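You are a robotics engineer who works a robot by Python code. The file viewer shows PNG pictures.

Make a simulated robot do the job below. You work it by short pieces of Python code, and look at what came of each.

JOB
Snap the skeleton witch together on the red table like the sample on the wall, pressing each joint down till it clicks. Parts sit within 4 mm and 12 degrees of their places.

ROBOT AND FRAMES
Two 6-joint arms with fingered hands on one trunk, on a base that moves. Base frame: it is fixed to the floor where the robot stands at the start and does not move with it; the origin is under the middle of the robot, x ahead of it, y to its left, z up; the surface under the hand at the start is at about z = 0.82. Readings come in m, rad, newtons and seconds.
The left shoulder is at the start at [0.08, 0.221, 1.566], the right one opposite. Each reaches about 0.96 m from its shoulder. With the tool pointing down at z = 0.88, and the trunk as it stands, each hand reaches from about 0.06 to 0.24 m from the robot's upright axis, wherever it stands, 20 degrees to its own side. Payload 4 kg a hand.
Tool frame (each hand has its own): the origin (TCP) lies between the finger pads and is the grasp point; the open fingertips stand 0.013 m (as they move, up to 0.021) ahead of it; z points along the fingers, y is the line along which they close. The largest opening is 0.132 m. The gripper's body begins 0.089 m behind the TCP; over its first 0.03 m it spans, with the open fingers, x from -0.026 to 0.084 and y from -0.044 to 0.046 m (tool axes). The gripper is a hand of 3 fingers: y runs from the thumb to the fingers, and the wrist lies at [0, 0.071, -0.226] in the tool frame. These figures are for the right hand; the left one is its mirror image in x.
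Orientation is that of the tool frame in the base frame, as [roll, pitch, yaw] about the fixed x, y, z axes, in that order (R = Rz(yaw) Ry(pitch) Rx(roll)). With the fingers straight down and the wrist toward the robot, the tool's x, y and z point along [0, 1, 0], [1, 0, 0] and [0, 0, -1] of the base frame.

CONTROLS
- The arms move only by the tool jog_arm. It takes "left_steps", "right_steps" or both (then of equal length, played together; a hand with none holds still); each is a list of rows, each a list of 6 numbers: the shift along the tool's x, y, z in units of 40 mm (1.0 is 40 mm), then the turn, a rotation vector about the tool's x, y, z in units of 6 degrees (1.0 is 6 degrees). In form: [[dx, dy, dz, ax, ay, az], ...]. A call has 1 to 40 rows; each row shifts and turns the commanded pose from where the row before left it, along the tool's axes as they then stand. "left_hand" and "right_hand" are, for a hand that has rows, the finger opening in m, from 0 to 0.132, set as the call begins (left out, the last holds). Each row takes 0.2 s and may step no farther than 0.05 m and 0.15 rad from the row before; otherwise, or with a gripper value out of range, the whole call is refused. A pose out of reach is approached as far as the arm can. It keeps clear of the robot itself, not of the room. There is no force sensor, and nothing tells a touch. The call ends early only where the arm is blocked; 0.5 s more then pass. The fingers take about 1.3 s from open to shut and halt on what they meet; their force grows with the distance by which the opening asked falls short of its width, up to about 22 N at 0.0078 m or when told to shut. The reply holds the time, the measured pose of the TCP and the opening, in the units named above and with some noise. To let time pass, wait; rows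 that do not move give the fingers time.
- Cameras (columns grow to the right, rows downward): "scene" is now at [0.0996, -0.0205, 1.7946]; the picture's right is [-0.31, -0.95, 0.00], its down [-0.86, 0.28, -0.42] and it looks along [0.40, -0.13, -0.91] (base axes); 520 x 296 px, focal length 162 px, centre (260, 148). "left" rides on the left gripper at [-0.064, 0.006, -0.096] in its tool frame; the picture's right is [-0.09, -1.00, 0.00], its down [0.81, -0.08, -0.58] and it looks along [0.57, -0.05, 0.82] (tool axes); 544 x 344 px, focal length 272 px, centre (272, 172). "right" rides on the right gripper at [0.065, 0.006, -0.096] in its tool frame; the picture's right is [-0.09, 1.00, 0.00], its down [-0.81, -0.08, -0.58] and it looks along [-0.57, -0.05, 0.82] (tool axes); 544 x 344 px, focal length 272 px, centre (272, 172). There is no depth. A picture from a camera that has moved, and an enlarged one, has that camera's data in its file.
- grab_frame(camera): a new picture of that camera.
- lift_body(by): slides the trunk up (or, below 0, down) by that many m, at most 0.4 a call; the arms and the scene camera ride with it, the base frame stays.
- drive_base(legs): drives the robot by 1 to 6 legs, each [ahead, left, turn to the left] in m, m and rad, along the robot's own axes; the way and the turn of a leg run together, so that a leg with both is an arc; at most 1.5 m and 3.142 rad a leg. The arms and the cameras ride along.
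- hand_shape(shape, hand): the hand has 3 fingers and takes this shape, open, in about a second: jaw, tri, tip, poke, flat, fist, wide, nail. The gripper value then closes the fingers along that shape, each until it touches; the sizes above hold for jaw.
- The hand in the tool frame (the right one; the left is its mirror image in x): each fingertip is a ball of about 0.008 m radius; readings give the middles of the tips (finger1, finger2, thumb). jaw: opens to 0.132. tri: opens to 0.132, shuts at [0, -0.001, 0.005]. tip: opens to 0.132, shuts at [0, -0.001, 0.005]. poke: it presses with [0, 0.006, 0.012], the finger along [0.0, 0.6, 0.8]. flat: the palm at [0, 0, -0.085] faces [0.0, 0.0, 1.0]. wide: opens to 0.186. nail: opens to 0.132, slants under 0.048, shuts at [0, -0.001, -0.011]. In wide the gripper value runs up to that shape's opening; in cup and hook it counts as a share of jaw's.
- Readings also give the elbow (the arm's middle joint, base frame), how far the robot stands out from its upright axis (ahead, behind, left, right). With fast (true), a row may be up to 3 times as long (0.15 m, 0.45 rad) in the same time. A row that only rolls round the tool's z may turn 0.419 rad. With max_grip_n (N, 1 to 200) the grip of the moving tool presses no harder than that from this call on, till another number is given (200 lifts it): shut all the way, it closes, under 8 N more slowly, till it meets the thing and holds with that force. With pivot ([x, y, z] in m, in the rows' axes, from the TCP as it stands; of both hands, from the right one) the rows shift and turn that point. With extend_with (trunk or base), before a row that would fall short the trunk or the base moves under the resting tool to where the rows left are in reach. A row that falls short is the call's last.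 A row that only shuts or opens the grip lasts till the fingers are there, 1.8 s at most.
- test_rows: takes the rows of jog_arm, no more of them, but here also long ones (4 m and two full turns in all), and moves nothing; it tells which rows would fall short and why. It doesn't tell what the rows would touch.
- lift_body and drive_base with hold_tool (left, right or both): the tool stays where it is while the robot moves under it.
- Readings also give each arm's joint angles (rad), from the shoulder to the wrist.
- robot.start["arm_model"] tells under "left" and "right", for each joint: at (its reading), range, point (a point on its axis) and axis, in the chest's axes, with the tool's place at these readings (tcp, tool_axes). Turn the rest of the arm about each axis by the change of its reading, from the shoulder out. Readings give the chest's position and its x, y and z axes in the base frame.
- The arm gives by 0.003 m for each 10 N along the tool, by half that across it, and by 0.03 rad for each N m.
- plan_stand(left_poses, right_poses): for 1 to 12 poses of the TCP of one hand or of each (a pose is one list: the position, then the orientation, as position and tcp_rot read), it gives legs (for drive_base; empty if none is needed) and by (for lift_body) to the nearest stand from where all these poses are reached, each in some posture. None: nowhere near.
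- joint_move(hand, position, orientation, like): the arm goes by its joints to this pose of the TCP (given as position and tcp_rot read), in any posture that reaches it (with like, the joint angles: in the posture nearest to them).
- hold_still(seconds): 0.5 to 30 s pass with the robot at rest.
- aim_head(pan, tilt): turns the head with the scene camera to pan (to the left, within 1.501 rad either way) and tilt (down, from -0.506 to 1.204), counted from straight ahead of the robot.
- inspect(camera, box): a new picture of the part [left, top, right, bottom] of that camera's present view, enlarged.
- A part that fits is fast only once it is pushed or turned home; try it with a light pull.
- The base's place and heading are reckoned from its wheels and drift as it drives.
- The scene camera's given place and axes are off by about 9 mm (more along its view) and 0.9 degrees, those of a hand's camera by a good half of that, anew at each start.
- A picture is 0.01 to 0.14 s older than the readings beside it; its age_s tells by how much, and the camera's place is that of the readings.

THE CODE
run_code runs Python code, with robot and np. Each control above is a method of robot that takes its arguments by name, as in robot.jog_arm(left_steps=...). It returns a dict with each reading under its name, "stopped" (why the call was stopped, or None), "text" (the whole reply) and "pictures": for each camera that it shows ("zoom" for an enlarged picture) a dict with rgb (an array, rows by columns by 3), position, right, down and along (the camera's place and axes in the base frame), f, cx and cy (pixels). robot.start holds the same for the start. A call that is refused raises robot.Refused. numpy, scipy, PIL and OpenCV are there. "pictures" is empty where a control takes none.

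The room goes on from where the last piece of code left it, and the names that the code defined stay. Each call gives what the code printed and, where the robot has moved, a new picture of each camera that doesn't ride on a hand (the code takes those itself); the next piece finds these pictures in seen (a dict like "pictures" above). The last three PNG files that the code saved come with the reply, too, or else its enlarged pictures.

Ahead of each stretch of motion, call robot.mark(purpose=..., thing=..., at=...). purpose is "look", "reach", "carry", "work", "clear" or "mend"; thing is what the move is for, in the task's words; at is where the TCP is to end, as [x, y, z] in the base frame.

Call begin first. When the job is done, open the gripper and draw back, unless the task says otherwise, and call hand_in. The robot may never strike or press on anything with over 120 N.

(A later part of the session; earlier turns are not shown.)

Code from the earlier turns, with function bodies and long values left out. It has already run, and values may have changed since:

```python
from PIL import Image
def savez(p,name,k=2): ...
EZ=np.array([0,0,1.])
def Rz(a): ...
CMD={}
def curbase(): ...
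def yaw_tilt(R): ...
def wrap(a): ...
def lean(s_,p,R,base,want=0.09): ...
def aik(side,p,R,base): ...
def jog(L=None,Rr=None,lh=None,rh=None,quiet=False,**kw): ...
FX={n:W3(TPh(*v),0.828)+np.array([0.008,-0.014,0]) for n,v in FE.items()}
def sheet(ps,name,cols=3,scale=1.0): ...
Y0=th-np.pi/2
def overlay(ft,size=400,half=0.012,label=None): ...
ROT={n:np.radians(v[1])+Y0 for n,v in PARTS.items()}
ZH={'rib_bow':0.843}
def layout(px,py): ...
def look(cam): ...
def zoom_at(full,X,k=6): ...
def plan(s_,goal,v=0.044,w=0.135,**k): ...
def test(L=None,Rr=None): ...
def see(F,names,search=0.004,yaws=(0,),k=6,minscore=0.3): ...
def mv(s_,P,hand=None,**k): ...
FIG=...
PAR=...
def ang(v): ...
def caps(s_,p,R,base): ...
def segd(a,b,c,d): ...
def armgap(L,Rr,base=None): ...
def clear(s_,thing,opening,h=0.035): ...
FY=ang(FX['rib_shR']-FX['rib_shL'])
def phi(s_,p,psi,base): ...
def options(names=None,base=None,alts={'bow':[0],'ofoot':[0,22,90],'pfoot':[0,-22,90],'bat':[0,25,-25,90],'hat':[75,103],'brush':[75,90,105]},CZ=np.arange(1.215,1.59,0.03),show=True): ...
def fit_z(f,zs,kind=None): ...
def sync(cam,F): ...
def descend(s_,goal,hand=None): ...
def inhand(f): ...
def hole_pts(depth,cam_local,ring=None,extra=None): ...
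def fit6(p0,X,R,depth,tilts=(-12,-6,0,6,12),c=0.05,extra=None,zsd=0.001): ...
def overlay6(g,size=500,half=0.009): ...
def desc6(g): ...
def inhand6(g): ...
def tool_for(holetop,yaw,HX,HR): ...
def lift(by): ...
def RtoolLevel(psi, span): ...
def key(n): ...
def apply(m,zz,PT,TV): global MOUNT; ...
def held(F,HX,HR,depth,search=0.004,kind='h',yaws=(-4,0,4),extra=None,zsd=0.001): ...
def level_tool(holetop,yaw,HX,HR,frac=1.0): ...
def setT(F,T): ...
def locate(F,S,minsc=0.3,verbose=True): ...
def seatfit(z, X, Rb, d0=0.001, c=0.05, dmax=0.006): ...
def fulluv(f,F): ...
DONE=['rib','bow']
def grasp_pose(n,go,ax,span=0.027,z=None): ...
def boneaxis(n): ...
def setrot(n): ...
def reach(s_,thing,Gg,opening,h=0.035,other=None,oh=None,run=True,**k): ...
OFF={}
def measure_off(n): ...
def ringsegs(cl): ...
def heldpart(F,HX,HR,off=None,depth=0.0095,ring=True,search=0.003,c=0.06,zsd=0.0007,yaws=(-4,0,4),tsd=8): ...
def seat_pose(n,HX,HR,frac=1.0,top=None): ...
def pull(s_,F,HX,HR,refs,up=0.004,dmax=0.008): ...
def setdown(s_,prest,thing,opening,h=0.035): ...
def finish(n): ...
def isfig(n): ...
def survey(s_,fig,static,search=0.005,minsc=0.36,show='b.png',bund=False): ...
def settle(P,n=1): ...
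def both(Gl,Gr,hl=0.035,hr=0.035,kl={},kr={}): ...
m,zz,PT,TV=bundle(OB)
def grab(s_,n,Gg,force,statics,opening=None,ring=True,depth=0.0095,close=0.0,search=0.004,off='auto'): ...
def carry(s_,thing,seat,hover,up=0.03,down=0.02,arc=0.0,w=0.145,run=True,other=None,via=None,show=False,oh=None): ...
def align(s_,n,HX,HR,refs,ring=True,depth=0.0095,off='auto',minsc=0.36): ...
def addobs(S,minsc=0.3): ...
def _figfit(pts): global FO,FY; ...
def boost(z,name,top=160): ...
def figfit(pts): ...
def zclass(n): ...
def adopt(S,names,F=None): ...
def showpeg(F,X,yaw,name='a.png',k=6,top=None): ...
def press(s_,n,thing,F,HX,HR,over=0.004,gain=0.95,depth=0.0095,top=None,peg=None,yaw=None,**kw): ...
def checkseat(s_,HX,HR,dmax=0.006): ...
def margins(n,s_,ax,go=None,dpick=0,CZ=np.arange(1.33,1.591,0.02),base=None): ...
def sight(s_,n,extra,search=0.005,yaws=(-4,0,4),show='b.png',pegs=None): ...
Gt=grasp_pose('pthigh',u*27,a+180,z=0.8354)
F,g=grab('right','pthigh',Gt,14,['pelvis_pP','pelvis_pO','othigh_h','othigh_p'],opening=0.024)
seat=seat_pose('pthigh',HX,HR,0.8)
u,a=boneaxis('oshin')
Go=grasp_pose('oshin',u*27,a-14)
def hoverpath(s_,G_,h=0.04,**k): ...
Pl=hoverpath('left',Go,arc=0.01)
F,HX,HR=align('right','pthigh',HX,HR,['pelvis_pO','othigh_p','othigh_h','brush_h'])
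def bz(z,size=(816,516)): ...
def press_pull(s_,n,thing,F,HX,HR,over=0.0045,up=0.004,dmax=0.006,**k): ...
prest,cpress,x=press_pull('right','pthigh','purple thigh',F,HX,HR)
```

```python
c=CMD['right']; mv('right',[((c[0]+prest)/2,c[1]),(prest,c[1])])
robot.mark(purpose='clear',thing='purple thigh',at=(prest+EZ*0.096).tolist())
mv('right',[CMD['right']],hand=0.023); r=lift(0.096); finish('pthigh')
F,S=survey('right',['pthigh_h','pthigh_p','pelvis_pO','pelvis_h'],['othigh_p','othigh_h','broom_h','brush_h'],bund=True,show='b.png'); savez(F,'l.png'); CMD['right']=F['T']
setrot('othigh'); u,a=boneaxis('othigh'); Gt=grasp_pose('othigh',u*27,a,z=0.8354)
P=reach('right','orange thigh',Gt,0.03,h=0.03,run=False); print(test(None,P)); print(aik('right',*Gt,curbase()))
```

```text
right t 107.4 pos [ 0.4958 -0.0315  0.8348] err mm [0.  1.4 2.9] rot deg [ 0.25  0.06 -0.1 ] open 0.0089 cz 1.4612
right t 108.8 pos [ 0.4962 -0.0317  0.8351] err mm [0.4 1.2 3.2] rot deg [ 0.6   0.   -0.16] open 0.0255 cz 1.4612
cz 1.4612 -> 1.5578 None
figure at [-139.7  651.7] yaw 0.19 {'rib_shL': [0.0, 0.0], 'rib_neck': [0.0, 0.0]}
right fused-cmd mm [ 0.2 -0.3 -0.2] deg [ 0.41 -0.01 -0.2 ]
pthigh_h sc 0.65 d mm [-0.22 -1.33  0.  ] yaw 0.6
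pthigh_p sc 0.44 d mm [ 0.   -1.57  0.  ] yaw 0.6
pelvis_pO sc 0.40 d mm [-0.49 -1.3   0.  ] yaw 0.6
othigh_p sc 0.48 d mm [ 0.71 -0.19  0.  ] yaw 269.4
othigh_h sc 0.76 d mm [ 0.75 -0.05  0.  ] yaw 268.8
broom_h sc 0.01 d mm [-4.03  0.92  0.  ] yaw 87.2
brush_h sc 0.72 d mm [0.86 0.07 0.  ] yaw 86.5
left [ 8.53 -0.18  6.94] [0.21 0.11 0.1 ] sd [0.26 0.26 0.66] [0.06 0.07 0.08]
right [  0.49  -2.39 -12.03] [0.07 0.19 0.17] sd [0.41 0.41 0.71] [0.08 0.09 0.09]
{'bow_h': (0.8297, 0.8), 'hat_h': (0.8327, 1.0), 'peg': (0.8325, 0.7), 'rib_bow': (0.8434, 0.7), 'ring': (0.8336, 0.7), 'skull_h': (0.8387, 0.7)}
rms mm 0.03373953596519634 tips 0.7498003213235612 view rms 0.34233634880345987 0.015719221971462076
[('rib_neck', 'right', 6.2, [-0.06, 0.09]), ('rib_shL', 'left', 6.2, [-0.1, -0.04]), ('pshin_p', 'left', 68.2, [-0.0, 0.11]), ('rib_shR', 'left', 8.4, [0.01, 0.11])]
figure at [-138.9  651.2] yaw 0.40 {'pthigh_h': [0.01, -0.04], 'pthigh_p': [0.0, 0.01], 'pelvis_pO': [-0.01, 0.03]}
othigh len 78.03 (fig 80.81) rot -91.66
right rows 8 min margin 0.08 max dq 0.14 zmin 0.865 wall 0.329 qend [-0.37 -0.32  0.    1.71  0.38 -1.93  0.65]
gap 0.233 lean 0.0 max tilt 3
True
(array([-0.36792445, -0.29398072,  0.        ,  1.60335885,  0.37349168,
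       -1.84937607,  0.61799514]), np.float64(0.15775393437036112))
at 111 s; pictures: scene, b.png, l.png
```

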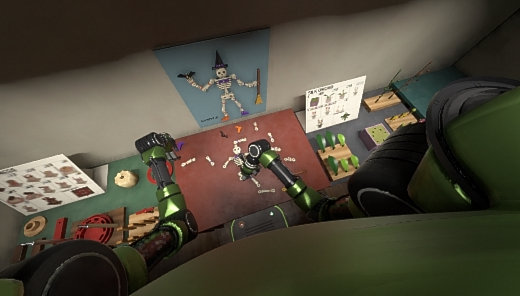

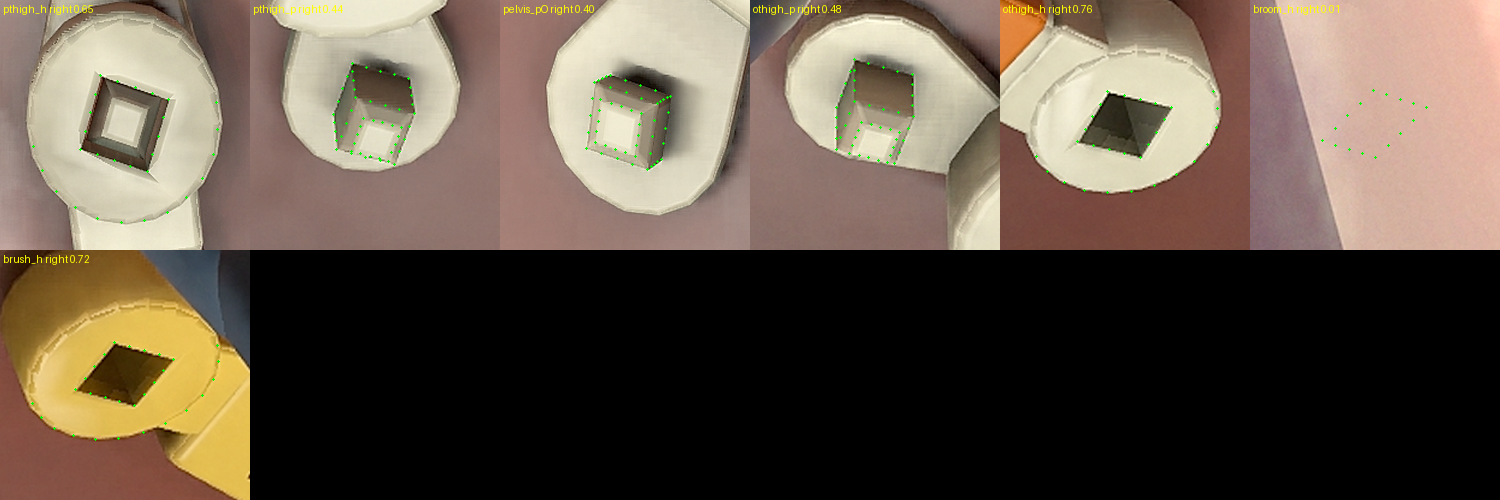

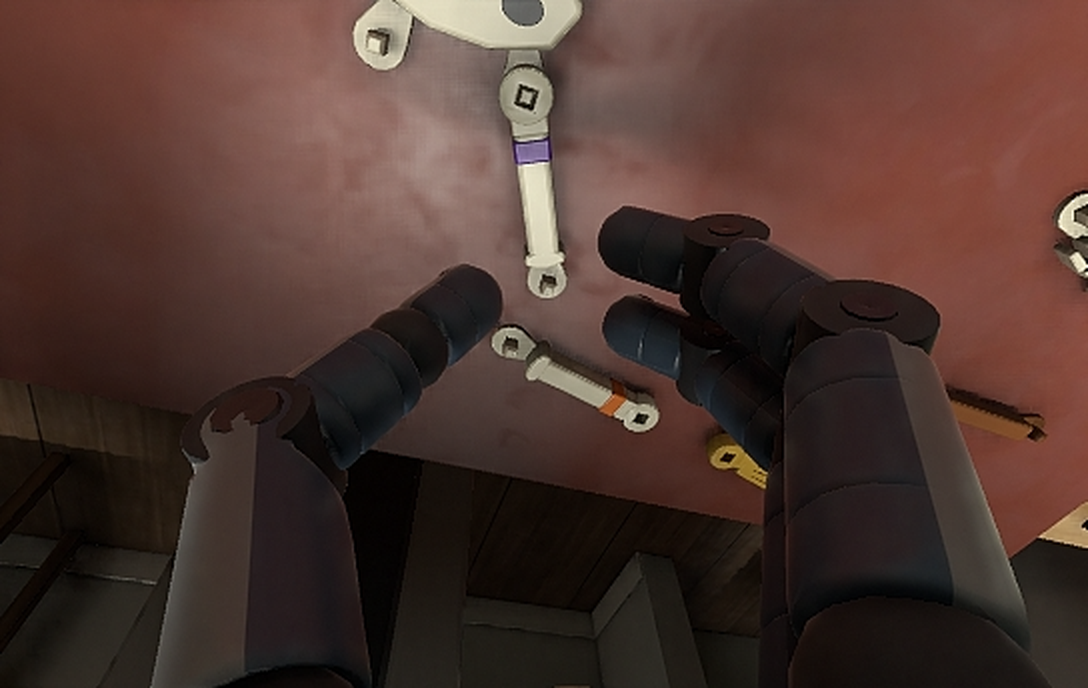

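```python
def reach(s_,thing,Gg,opening,h=0.035,other=None,oh=None,run=True,**k):
    robot.mark(purpose='reach',thing=thing,at=[float(x) for x in Gg[0]])
    ph=Gg[0]+EZ*h; Rh,tl=lean(s_,ph,Gg[1],curbase(),0.04); P=settle(plan(s_,(ph,Rh),w=0.145,**k))
    L,Rr=(P,other) if s_=='left' else (other,P); print('gap %.3f'%armgap(L,Rr),'lean',tl,'max tilt',round(max(np.degrees(np.linalg.norm(yaw_tilt(R)[1])) for p,R in P)))
    if run and test(L,Rr):
        return jog(L,Rr,**({'lh':opening,'rh':oh} if s_=='left' else {'rh':opening,'lh':oh}))
    return P
r=reach('right','orange thigh',Gt,0.028,h=0.03)
F,S=sight('right','othigh',['pthigh_p','pthigh_h','brush_h','broom_p'])
u,a=boneaxis('othigh'); Gt=grasp_pose('othigh',u*27,a,z=0.8352)
F,g=grab('right','othigh',Gt,14,['pthigh_p','brush_h','broom_p'],opening=0.024)
```

```text
right rows 8 min margin 0.08 max dq 0.14 zmin 0.865 wall 0.329 qend [-0.37 -0.32  0.    1.71  0.38 -1.93  0.65]
gap 0.233 lean 0.0 max tilt 3
right t 112.7 pos [ 0.3846 -0.0693  0.866 ] err mm [-1.7 -0.1  0.6] rot deg [-0.25 -0.09  0.4 ] open 0.0278 cz 1.5586
right fused-cmd mm [-0.9  0.4  0.4] deg [-0.29 -0.05  0.47]
othigh_h sc 0.69 d mm [-0.69  0.84  0.  ] yaw 268.8
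othigh_p sc 0.38 d mm [-0.78  1.05  0.  ] yaw 269.0
pthigh_p sc 0.13 d mm [-0.84  1.13  0.  ] yaw 2.4
brush_h sc 0.70 d mm [-0.57  0.81  0.  ] yaw 86.8
broom_p sc 0.08 d mm [-0.15  7.65  0.  ] yaw 93.7
locate: corr mm [ 0.66 -0.98 -0.13] mrad [-0.04 -0.01 -0.78] res {'othigh_h': np.float64(0.4), 'othigh_p': np.float64(1.0), 'brush_h': np.float64(0.8)} vs cmd [-0.26 -0.57  0.24]
squares yaw -91.13 offset by squares [-17.93 -76.01] by sample [-18.  -78.8] angle diff -0.44
peg offset [-17.93 -76.01  -1.15]
right t 113.9 pos [ 0.386  -0.0693  0.8357] err mm [-0.3 -0.1  0.5] rot deg [-0.23 -0.17 -0.15] open 0.0244 cz 1.5586
right t 115.2 pos [ 0.3857 -0.0693  0.8355] err mm [-0.6 -0.1  0.3] rot deg [-0.23 -0.17 -0.15] open 0.0107 cz 1.5586
[[0.0114, 0.0122, 0.0052], [-0.012, 0.012, 0.005], [-0.0003, -0.0134, 0.0029]]
right fused-cmd mm [-0.4 -0.1 -0.3] deg [-0.12 -0.2  -0.15]
pthigh_p sc 0.17 d mm [-1.17  0.38  0.  ] yaw 0.3
brush_h sc 0.68 d mm [-0.83  0.43  0.  ] yaw 86.9
locate: corr mm [ 0.82 -0.42 -0.  ] mrad [-0.   -0.    0.05] res {'brush_h': np.float64(0.1)} vs cmd [ 0.38 -0.47 -0.3 ]
TCP z 0.8349
sc 1.45 top(tool) [-27.08  -0.42   0.54] bottom(tool) [-27.14  -1.16  10.01] lean toward tool x,y deg [0.4 4.4] world z 0.8343 yaw 268.9
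at 115 s; pictures: scene, b.png, l.png, a.png
```

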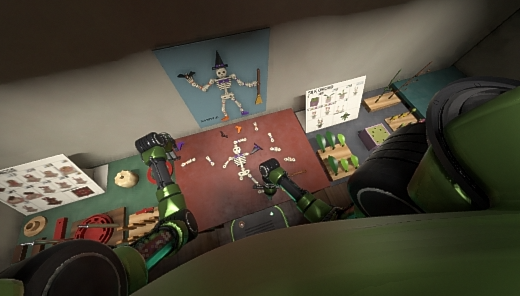

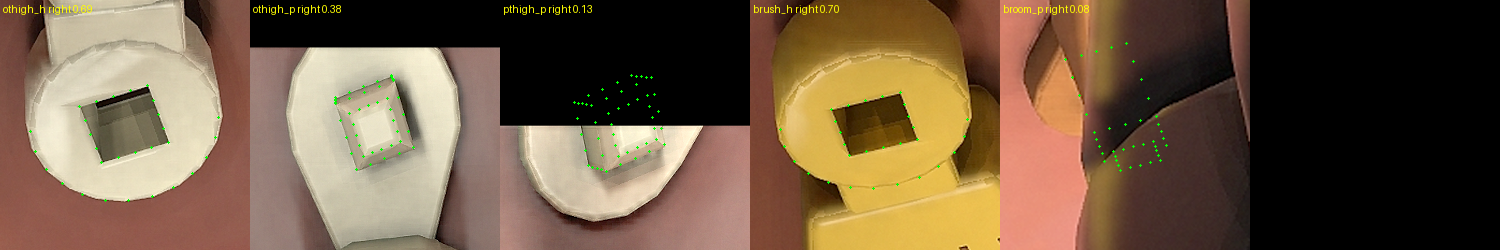

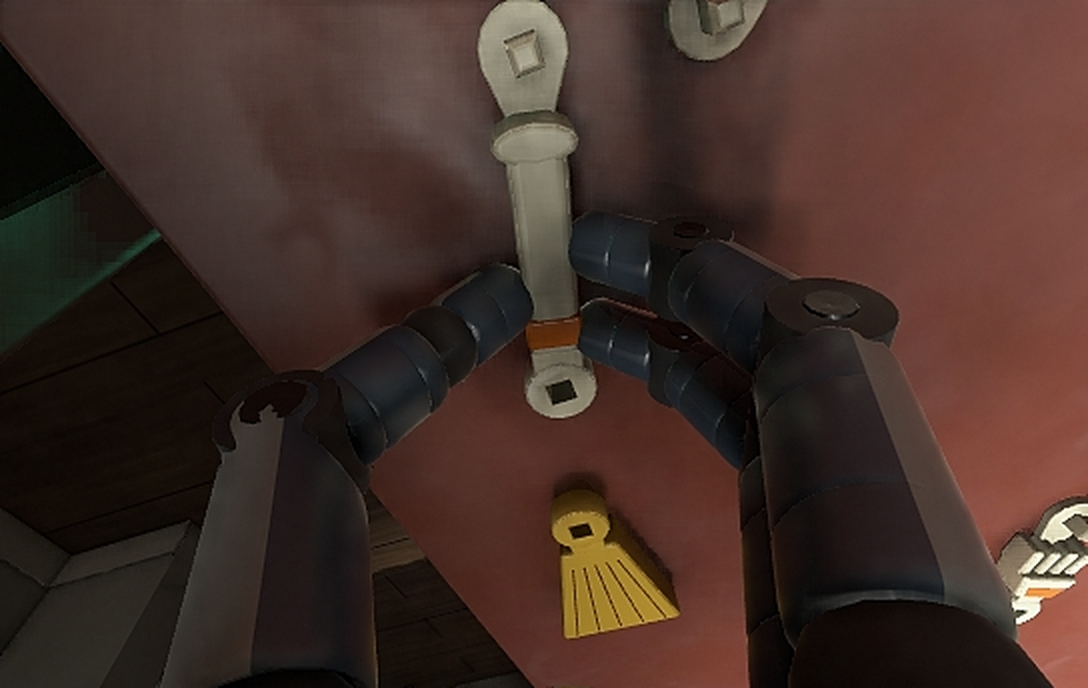

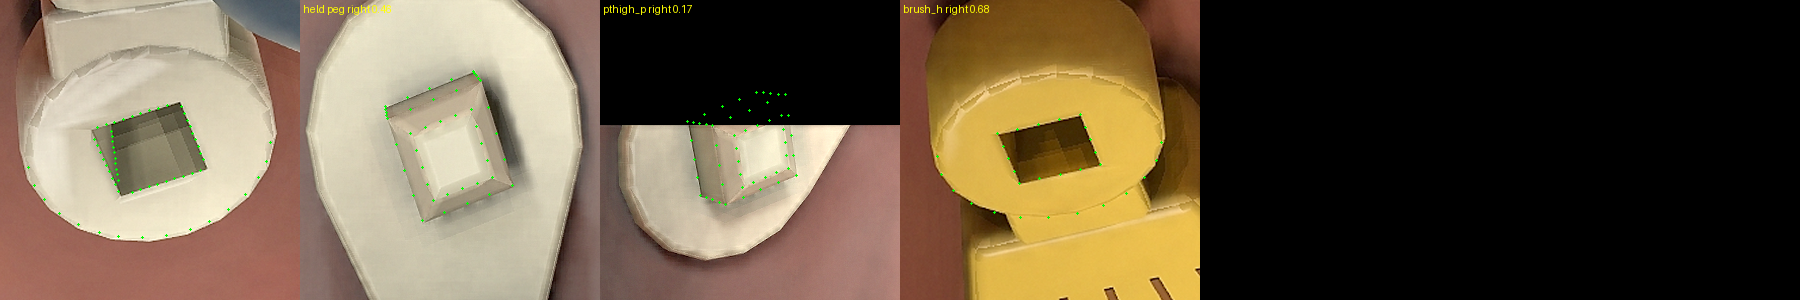

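```python
HX,HR=inhand6(g); seat=seat_pose('othigh',HX,HR,0.8)
r=carry('right','orange thigh',seat,(seat[0]+EZ*0.015,seat[1]),up=0.02,down=0.015,show=True)
F,HX,HR=align('right','othigh',HX,HR,['pelvis_h','pthigh_h','pthigh_p','oupper_h','oupper_p','pupper_h'])
```

```text
right rows 14 min margin 0.09 max dq 0.12 zmin 0.852 wall 0.339 qend [-0.81  0.11  0.    1.24 -0.33 -1.91 -0.56]
rows 18 gap 0.109 max tilt 13
[[-36, 391, 839], [-36, 391, 847], [-39, 393, 858], [-45, 397, 861], [-54, 403, 863], [-65, 411, 865], [-77, 419, 865], [-90, 428, 866], [-103, 437, 866], [-117, 447, 866], [-130, 456, 866], [-142, 464, 865], [-153, 472, 864], [-162, 478, 863], [-168, 482, 860], [-170, 484, 852], [-170, 484, 849], [-170, 484, 849]]
right t 119.1 pos [0.5108 0.035  0.8498] err mm [-1.2 -0.4  0.5] rot deg [ 0.09 -0.01 -0.29] open 0.0106 cz 1.5572
right fused-cmd mm [-1.6 -0.2  0.2] deg [ 0.14  0.03 -0.33]
pelvis_h sc 0.62 d mm [-1.09  0.04  0.  ] yaw 0.8
pthigh_h sc 0.14 d mm [-5.54  0.54  0.  ] yaw -1.5
pthigh_p sc 0.37 d mm [-1.29 -0.18  0.  ] yaw 0.1
oupper_h sc 0.53 d mm [-1.02  0.49  0.  ] yaw 0.9
oupper_p sc 0.09 d mm [1.09 0.85 0.  ] yaw -2.7
pupper_h sc 0.56 d mm [-1.03 -0.17  0.  ] yaw 175.0
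locate: corr mm [ 1.2  -0.07 -0.17] mrad [ 0.21 -0.67  0.18] res {'pelvis_h': np.float64(0.5), 'pthigh_p': np.float64(0.9), 'oupper_h': np.float64(3.7), 'pupper_h': np.float64(1.6)} vs cmd [-0.41 -0.3   0.01]
sc 1.31 top(tool) [-27.14  -0.39   0.58] bottom(tool) [-27.29  -1.28  10.04] lean toward tool x,y deg [0.9 5.3] world z 0.8486 yaw -0.0
peg-bottom [ 0.47  0.71 -6.59] tilt [0.4 1.7] yaw err -0.40
at 119 s; pictures: scene, l.png, a.png
```

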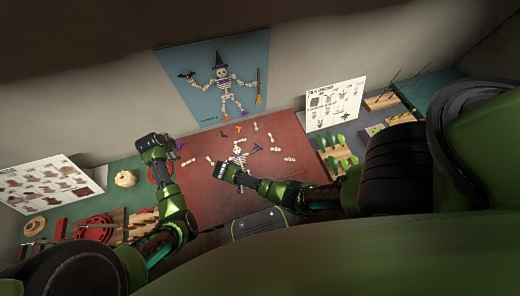

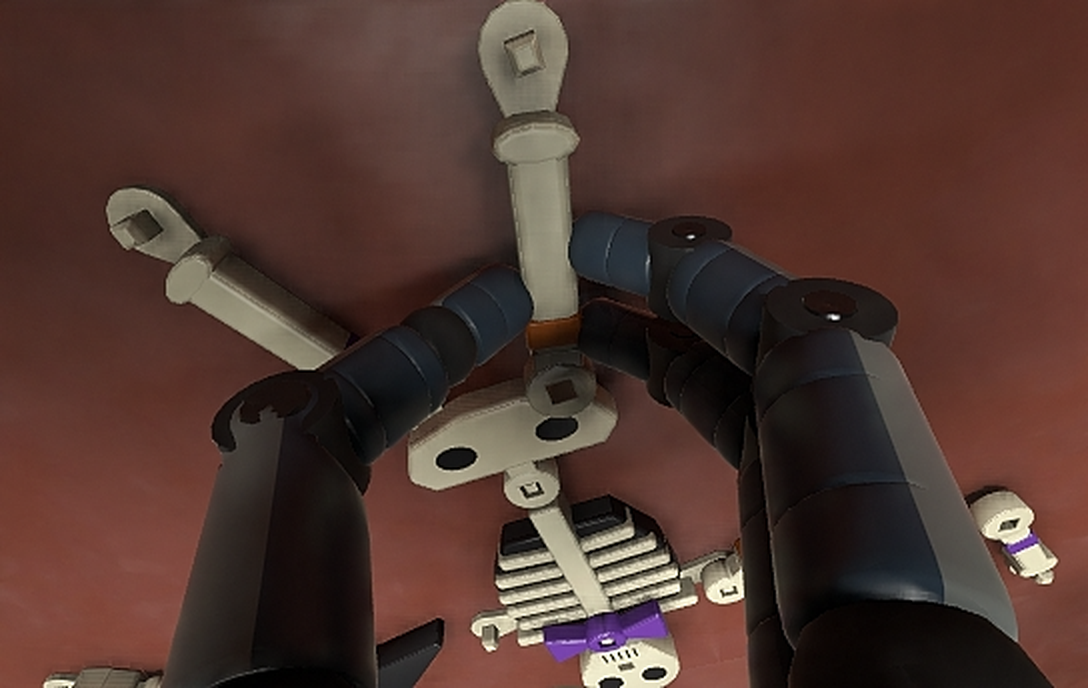

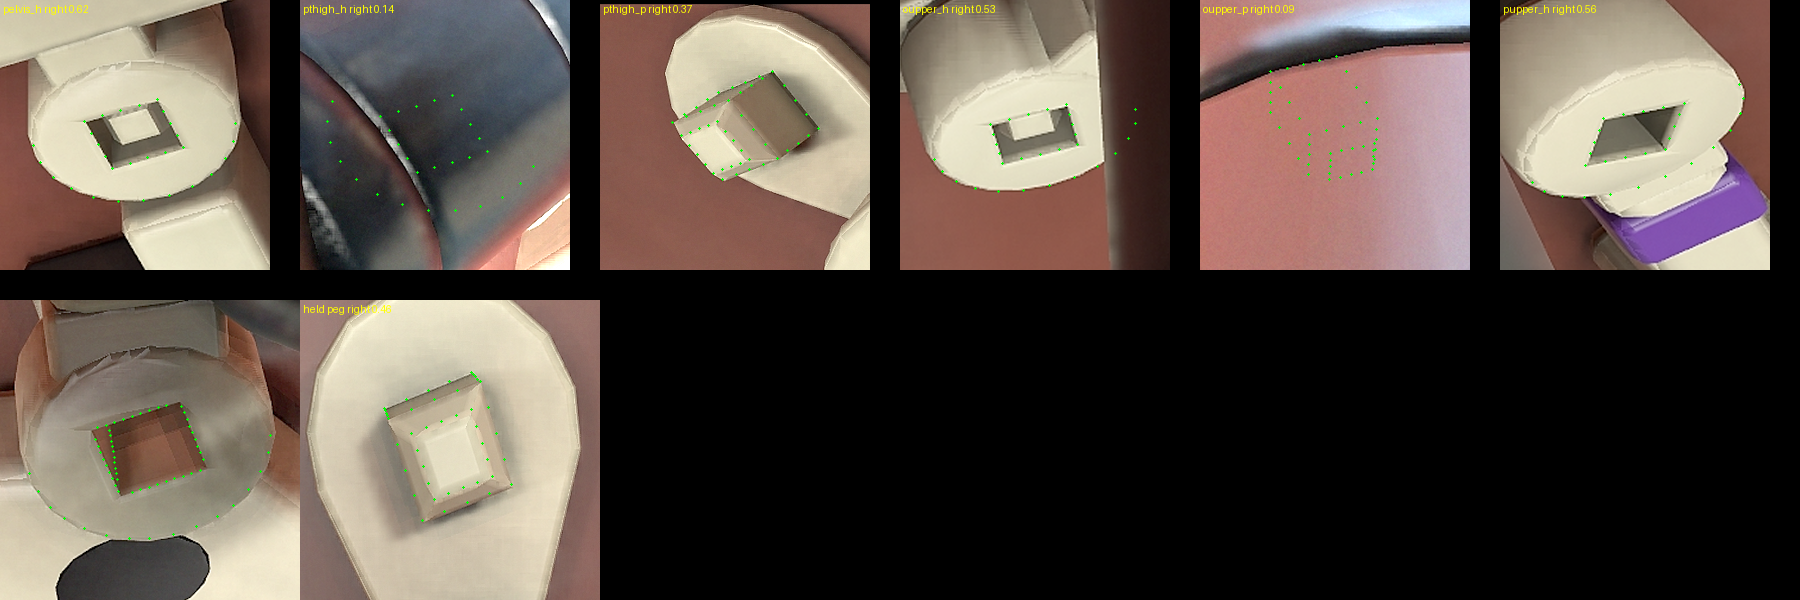

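```python
prest,cpress,x=press_pull('right','othigh','orange thigh',F,HX,HR,over=0.004,up=0.005)
```

```text
to seat mm 14.94 gap 6.59 shift [ 0.45  0.68 -0.  ] yaw 0.0
right t 120.4 pos [0.5117 0.0371 0.8345] err mm [-0.7  1.1  4.1] rot deg [ 0.09 -0.01 -0.29] open 0.011 cz 1.5579
right fused-cmd mm [-0.6  1.2  3.7] deg [ 0.15 -0.02 -0.39]
seat: peg top 1.30 mm under the rim, side -0.01 mm, sc 0.36, hole sc 0.75
right t 121.3 pos [0.5121 0.0368 0.8395] err mm [-0.3  0.8  0.1] rot deg [ 0.09 -0.01 -0.06] open 0.011 cz 1.5572
right fused-cmd mm [-0.7  0.9  0.1] deg [ 0.1   0.04 -0.04]
rose mm 5.4
seat: peg top 1.10 mm under the rim, side -0.10 mm, sc 0.33, hole sc 0.71
at 121 s; pictures: scene, a.png
```

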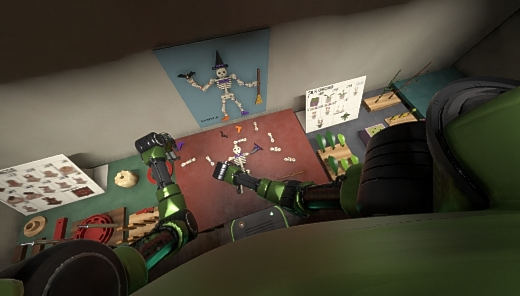

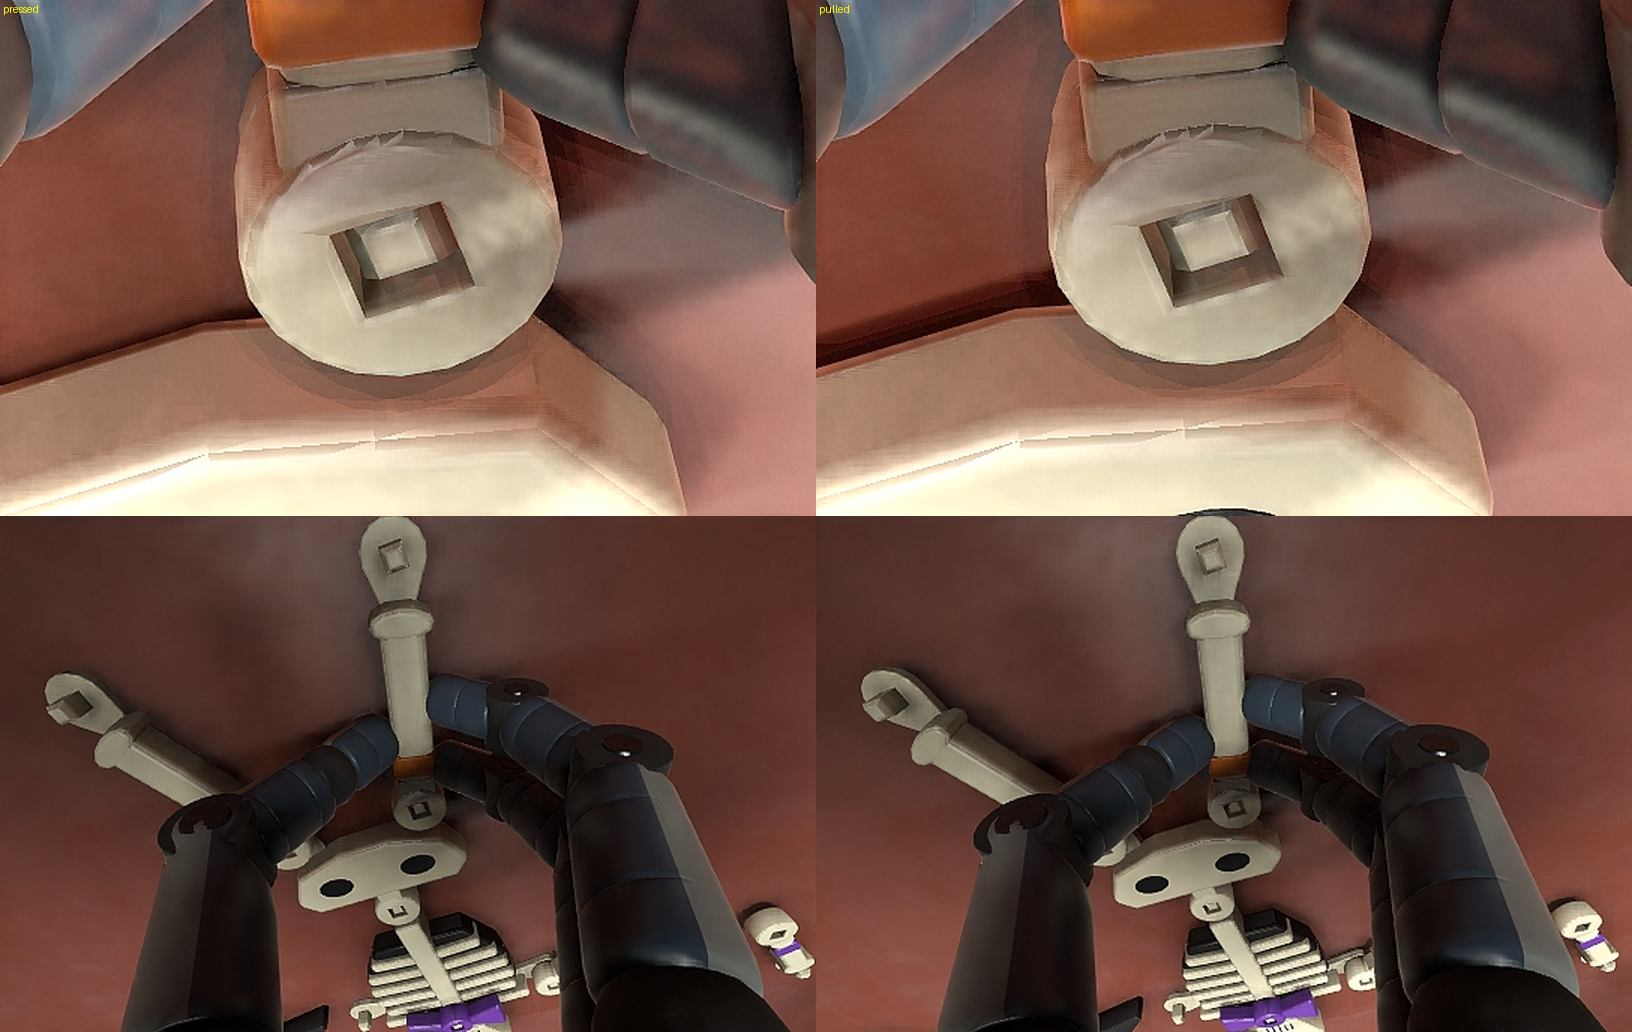

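```python
r=setdown('right',prest+EZ*0.0005,'orange thigh',0.023,0.028); finish('othigh')
F,S=survey('right',['othigh_h','othigh_p','pthigh_p','pelvis_h','rib_shR','skull_h'],['pupper_h'],bund=True,show='c.png'); CMD['right']=F['T']
setrot('pshin'); u,a=boneaxis('pshin'); Gt=grasp_pose('pshin',u*30.5,a,z=0.8352)
r=reach('right','purple shin',Gt,0.026,h=0.035,arc=0.02)
F,S=sight('right','pshin',['skull_p','skull_h','pupper_h','oupper_h','pupper_p']); savez(F,'l.png')
```

```text
right t 122.0 pos [0.5126 0.0364 0.8355] err mm [0.2 0.4 0.9] rot deg [ 0.09 -0.01 -0.06] open 0.011 cz 1.5573
right t 124.3 pos [0.5127 0.0381 0.8641] err mm [0.3 2.1 1.5] rot deg [0.2  0.06 0.05] open 0.0237 cz 1.5573
figure at [-138.9  651.2] yaw 0.40 {'rib_shL': [0.0, 0.0], 'rib_neck': [0.0, -0.0]}
right fused-cmd mm [0.1 1.9 1.8] deg [0.17 0.06 0.05]
othigh_h sc 0.64 d mm [0.29 0.84 0.  ] yaw -0.2
othigh_p sc 0.35 d mm [0.64 1.55 0.  ] yaw -0.1
pthigh_p sc 0.39 d mm [0.35 0.83 0.  ] yaw 0.2
pelvis_h sc 0.64 d mm [0.36 1.08 0.  ] yaw 0.6
rib_shR sc 0.51 d mm [0.56 1.56 0.  ] yaw 0.8
skull_h sc 0.67 d mm [0.35 1.72 0.  ] yaw 0.0
pupper_h sc 0.03 d mm [-0.4   0.63  0.  ] yaw 177.9
left [ 8.52 -0.16  7.1 ] [0.21 0.12 0.14] sd [0.26 0.26 0.65] [0.06 0.07 0.07]
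right [  0.35  -2.2  -11.89] [0.07 0.17 0.22] sd [0.37 0.38 0.69] [0.08 0.09 0.08]
{'bow_h': (0.8295, 0.8), 'hat_h': (0.8327, 1.0), 'peg': (0.8323, 0.6), 'rib_bow': (0.8432, 0.7), 'ring': (0.8335, 0.7), 'skull_h': (0.8386, 0.7)}
rms mm 0.033235052197604247 tips 0.7957006308995745 view rms 0.3297424939940607 0.015399668240314563
[('rib_shR', 'left', 8.4, [0.02, 0.11]), ('rib_bow', 'right', 6.2, [0.05, 0.1]), ('rib_shL', 'left', 6.2, [-0.1, -0.04]), ('rib_bow', 'left', 6.2, [0.1, -0.03])]
figure at [-140.4  651.4] yaw 0.56 {'othigh_h': [0.06, -0.17], 'pthigh_p': [-0.13, 0.13], 'pelvis_h': [0.02, -0.09], 'rib_shR': [0.03, 0.05], 'skull_h': [0.02, 0.07]}
pshin len 67.77 (fig 70.62) rot 85.43
right rows 15 min margin 0.08 max dq 0.20 zmin 0.866 wall 0.091 qend [-0.35  0.42  0.    0.86 -0.28 -0.66 -2.7 ]
gap 0.101 lean 0.0 max tilt 4
right t 127.7 pos [ 0.7538 -0.1016  0.8694] err mm [-0.3 -3.8 -0.8] rot deg [ 0.12  0.   -0.02] open 0.0273 cz 1.5564
right fused-cmd mm [-0.1 -4.2 -0.8] deg [ 0.07  0.02 -0.06]
pshin_h sc 0.78 d mm [ 0.87 -0.09  0.  ] yaw 85.1
pshin_p sc 0.35 d mm [ 0.77 -0.3   0.  ] yaw 85.1
skull_p sc 0.17 d mm [ 0.8 -1.2  0. ] yaw 1.5
skull_h sc 0.08 d mm [-4.05  1.53  0.  ] yaw 0.9
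pupper_h sc 0.36 d mm [0.57 0.47 0.  ] yaw 174.5
oupper_h sc 0.04 d mm [-1.01  5.17  0.  ] yaw 11.2
pupper_p sc 0.47 d mm [ 2.77 -0.86  0.  ] yaw 176.3
locate: corr mm [-0.78  0.36 -0.35] mrad [-0.03  0.02  0.09] res {'pshin_h': np.float64(0.3), 'pshin_p': np.float64(0.2)} vs cmd [-0.9  -3.87 -1.17]
squares yaw 85.11 offset by squares [  9.97 -67.09] by sample [ 10.  -69.9] angle diff 0.27
peg offset [  9.97 -67.09  -1.17]
at 128 s; pictures: scene, c.png, b.png, l.png
```

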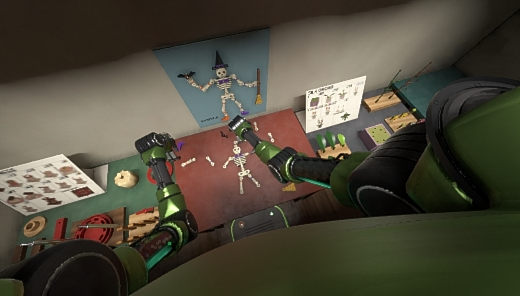

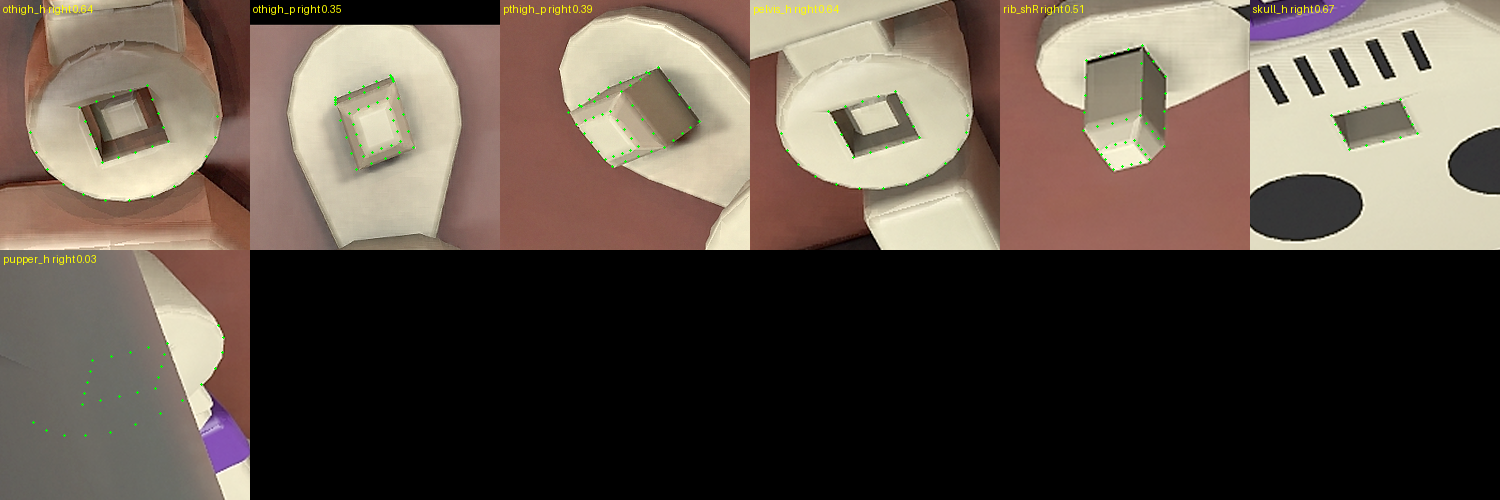

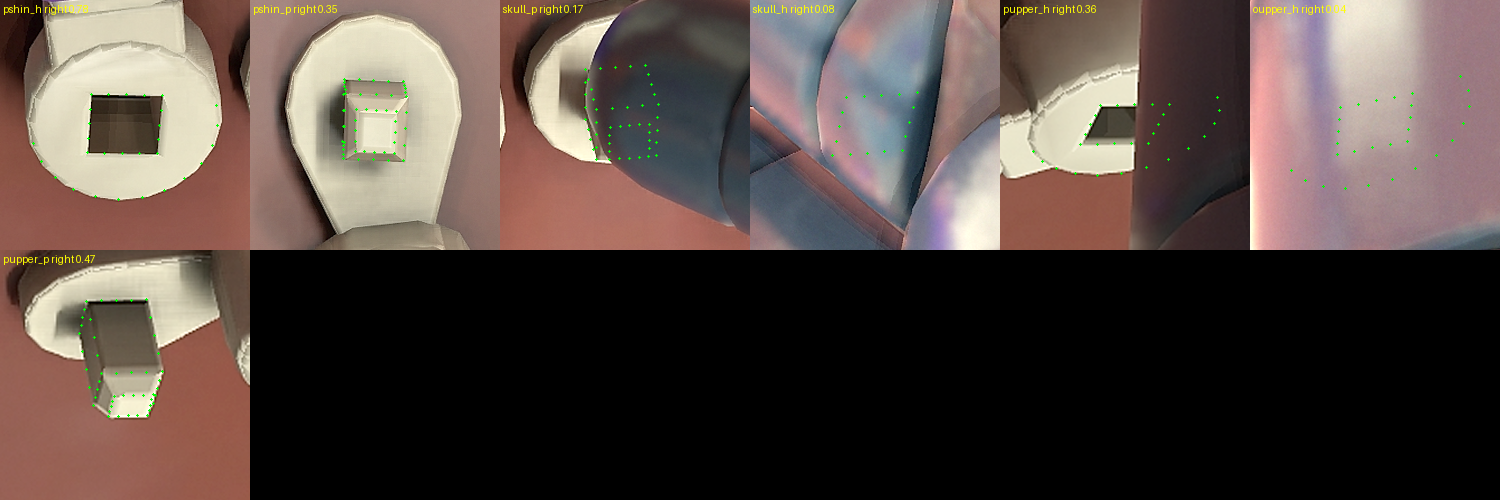

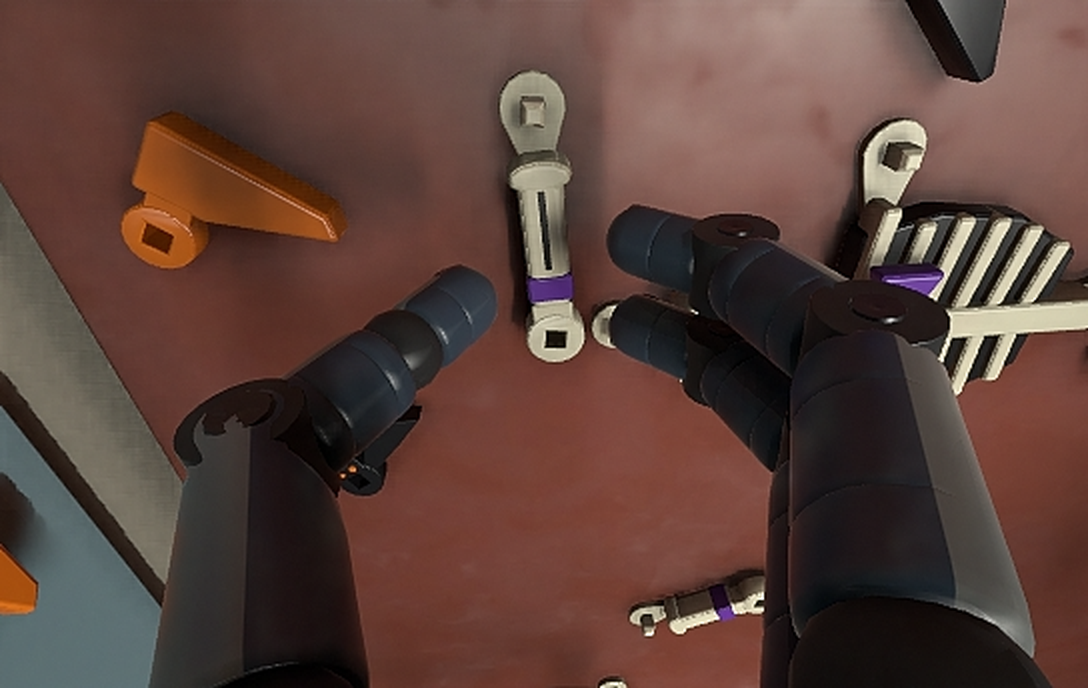

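```python
import inspect as _insp, types
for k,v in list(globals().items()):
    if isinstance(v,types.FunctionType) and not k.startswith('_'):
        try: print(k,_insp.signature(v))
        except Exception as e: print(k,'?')
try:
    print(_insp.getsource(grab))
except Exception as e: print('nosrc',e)
print(FIG); print(PAR); print(OFF); print(DONE); print(ZH)
from PIL import Image
p=robot.grab_frame(camera='scene')['pictures']['scene']['rgb']
Image.fromarray(p).resize((1040,592),Image.LANCZOS).save('s.png')
p=robot.grab_frame(camera='right')['pictures']['right']['rgb']
Image.fromarray(p).resize((1088,688),Image.LANCZOS).save('r.png')
p=robot.grab_frame(camera='left')['pictures']['left']['rgb']
Image.fromarray(p).resize((1088,688),Image.LANCZOS).save('l.png')
```

```text
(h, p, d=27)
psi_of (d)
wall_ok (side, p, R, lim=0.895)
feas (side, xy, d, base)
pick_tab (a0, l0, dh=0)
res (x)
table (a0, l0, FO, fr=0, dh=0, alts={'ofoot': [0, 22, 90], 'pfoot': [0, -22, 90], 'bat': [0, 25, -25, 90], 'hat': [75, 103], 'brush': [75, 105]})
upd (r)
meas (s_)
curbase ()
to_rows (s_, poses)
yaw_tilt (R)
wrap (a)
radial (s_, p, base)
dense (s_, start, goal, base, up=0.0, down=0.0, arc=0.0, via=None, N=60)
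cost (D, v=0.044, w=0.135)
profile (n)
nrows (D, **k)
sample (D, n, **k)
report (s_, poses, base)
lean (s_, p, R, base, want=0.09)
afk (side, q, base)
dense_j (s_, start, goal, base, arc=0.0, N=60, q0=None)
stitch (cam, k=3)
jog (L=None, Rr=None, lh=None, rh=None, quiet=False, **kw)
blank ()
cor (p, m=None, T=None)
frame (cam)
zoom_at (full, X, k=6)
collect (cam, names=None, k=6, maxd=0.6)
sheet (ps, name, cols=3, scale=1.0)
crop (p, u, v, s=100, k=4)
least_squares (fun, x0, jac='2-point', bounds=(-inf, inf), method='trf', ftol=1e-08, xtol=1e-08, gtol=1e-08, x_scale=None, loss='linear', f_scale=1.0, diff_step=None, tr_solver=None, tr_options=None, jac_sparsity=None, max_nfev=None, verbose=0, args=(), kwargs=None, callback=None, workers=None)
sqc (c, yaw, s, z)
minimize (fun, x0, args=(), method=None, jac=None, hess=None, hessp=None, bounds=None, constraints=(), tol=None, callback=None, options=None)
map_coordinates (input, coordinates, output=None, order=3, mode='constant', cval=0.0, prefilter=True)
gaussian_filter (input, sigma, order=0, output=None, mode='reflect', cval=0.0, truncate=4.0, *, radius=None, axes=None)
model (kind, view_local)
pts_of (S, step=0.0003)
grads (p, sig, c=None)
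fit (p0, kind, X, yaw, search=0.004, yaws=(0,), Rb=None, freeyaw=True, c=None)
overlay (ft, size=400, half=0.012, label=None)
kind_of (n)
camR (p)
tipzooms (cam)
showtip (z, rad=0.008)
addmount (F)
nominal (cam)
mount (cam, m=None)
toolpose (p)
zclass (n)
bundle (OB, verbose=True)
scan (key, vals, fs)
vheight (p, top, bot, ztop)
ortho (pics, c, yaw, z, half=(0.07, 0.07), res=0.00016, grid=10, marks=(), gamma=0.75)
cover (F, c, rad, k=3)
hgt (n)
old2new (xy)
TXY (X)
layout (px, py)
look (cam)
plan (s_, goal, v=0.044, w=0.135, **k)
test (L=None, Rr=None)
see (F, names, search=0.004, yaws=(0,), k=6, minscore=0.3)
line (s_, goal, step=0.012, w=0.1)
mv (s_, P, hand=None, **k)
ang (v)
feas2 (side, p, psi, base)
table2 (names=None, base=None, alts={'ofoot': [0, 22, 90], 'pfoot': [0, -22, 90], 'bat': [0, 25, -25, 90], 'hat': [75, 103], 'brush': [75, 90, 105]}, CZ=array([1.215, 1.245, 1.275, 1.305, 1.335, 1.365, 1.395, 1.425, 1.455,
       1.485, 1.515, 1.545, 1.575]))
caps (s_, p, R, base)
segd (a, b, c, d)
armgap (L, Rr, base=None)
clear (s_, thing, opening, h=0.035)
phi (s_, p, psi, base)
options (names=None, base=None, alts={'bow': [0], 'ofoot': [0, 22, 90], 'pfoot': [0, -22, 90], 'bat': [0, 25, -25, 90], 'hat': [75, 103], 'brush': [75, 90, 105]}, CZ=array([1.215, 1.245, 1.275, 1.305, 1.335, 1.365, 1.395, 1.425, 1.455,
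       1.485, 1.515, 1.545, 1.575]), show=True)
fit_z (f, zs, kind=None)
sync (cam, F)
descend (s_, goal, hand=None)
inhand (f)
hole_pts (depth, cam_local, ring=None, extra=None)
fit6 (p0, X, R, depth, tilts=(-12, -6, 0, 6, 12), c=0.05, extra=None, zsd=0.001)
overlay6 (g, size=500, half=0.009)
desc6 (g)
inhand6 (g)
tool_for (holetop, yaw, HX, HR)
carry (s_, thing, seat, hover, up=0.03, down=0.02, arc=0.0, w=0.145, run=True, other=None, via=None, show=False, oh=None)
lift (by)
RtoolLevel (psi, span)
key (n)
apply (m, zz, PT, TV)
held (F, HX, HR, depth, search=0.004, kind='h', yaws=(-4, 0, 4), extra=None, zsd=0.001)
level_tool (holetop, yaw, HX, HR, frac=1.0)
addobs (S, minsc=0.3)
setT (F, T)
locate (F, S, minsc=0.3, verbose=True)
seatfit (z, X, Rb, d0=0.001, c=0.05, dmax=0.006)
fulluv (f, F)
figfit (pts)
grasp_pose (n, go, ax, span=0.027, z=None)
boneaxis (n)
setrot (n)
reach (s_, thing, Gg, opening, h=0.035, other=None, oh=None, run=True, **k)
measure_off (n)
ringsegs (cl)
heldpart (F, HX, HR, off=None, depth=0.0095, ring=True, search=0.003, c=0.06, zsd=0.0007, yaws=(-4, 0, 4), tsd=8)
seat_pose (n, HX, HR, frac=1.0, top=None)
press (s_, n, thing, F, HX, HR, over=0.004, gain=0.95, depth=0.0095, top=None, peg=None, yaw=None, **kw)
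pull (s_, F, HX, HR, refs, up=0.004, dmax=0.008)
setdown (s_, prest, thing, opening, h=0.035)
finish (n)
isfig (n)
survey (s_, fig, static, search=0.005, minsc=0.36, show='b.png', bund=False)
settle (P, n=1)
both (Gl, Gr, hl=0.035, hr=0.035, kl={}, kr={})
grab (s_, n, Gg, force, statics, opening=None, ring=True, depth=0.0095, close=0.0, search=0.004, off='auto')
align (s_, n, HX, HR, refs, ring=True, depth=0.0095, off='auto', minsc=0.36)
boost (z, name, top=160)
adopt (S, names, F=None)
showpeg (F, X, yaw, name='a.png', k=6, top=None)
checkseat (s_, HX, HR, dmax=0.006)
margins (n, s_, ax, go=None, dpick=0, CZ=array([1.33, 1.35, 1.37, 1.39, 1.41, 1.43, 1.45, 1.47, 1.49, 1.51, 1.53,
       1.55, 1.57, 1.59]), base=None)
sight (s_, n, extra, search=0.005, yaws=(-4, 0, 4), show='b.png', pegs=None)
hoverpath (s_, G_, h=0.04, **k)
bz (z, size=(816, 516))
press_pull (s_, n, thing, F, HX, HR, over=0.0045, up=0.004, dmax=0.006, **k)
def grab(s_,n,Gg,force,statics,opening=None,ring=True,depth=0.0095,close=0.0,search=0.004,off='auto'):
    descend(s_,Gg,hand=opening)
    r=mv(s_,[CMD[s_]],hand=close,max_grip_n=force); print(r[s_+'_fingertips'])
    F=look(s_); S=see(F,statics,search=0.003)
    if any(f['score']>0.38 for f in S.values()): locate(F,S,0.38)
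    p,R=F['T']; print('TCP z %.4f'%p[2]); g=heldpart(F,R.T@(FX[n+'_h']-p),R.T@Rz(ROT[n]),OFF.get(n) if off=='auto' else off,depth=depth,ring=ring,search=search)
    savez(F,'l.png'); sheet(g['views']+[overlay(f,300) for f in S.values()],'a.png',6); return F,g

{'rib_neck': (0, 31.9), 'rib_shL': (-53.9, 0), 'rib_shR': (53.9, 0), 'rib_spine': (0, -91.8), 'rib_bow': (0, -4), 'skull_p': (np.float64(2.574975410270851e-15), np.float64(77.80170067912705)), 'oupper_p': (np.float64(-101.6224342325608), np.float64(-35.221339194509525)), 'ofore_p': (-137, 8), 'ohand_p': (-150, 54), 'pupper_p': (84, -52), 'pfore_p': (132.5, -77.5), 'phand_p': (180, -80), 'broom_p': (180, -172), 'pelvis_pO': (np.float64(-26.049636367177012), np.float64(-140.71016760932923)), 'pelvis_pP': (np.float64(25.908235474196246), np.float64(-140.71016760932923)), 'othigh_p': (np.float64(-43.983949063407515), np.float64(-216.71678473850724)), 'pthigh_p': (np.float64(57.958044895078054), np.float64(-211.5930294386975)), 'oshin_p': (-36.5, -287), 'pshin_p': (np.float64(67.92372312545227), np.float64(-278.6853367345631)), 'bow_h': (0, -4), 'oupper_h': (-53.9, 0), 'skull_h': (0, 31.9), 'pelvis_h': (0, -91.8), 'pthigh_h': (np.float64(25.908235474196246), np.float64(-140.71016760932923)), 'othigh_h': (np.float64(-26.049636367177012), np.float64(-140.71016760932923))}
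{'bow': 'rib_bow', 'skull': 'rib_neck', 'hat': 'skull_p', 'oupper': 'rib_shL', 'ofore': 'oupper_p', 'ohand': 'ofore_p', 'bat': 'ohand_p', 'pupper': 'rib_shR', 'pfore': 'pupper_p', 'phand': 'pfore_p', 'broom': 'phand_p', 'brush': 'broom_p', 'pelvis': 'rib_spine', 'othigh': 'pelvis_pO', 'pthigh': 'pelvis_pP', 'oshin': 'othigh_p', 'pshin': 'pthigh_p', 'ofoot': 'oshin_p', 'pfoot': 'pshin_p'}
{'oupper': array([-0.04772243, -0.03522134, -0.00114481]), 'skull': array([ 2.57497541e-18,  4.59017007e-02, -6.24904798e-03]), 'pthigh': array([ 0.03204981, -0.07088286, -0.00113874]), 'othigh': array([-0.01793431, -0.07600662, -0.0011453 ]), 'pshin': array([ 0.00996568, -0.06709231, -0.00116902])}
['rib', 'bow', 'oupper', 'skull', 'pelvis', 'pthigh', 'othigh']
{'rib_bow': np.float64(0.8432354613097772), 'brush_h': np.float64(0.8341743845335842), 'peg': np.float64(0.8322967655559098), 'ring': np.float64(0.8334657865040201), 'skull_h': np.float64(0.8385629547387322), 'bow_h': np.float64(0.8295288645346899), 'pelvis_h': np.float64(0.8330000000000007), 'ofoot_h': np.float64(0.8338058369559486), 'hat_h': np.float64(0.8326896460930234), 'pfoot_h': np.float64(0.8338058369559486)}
at 128 s; pictures: s.png, r.png, l.png
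```

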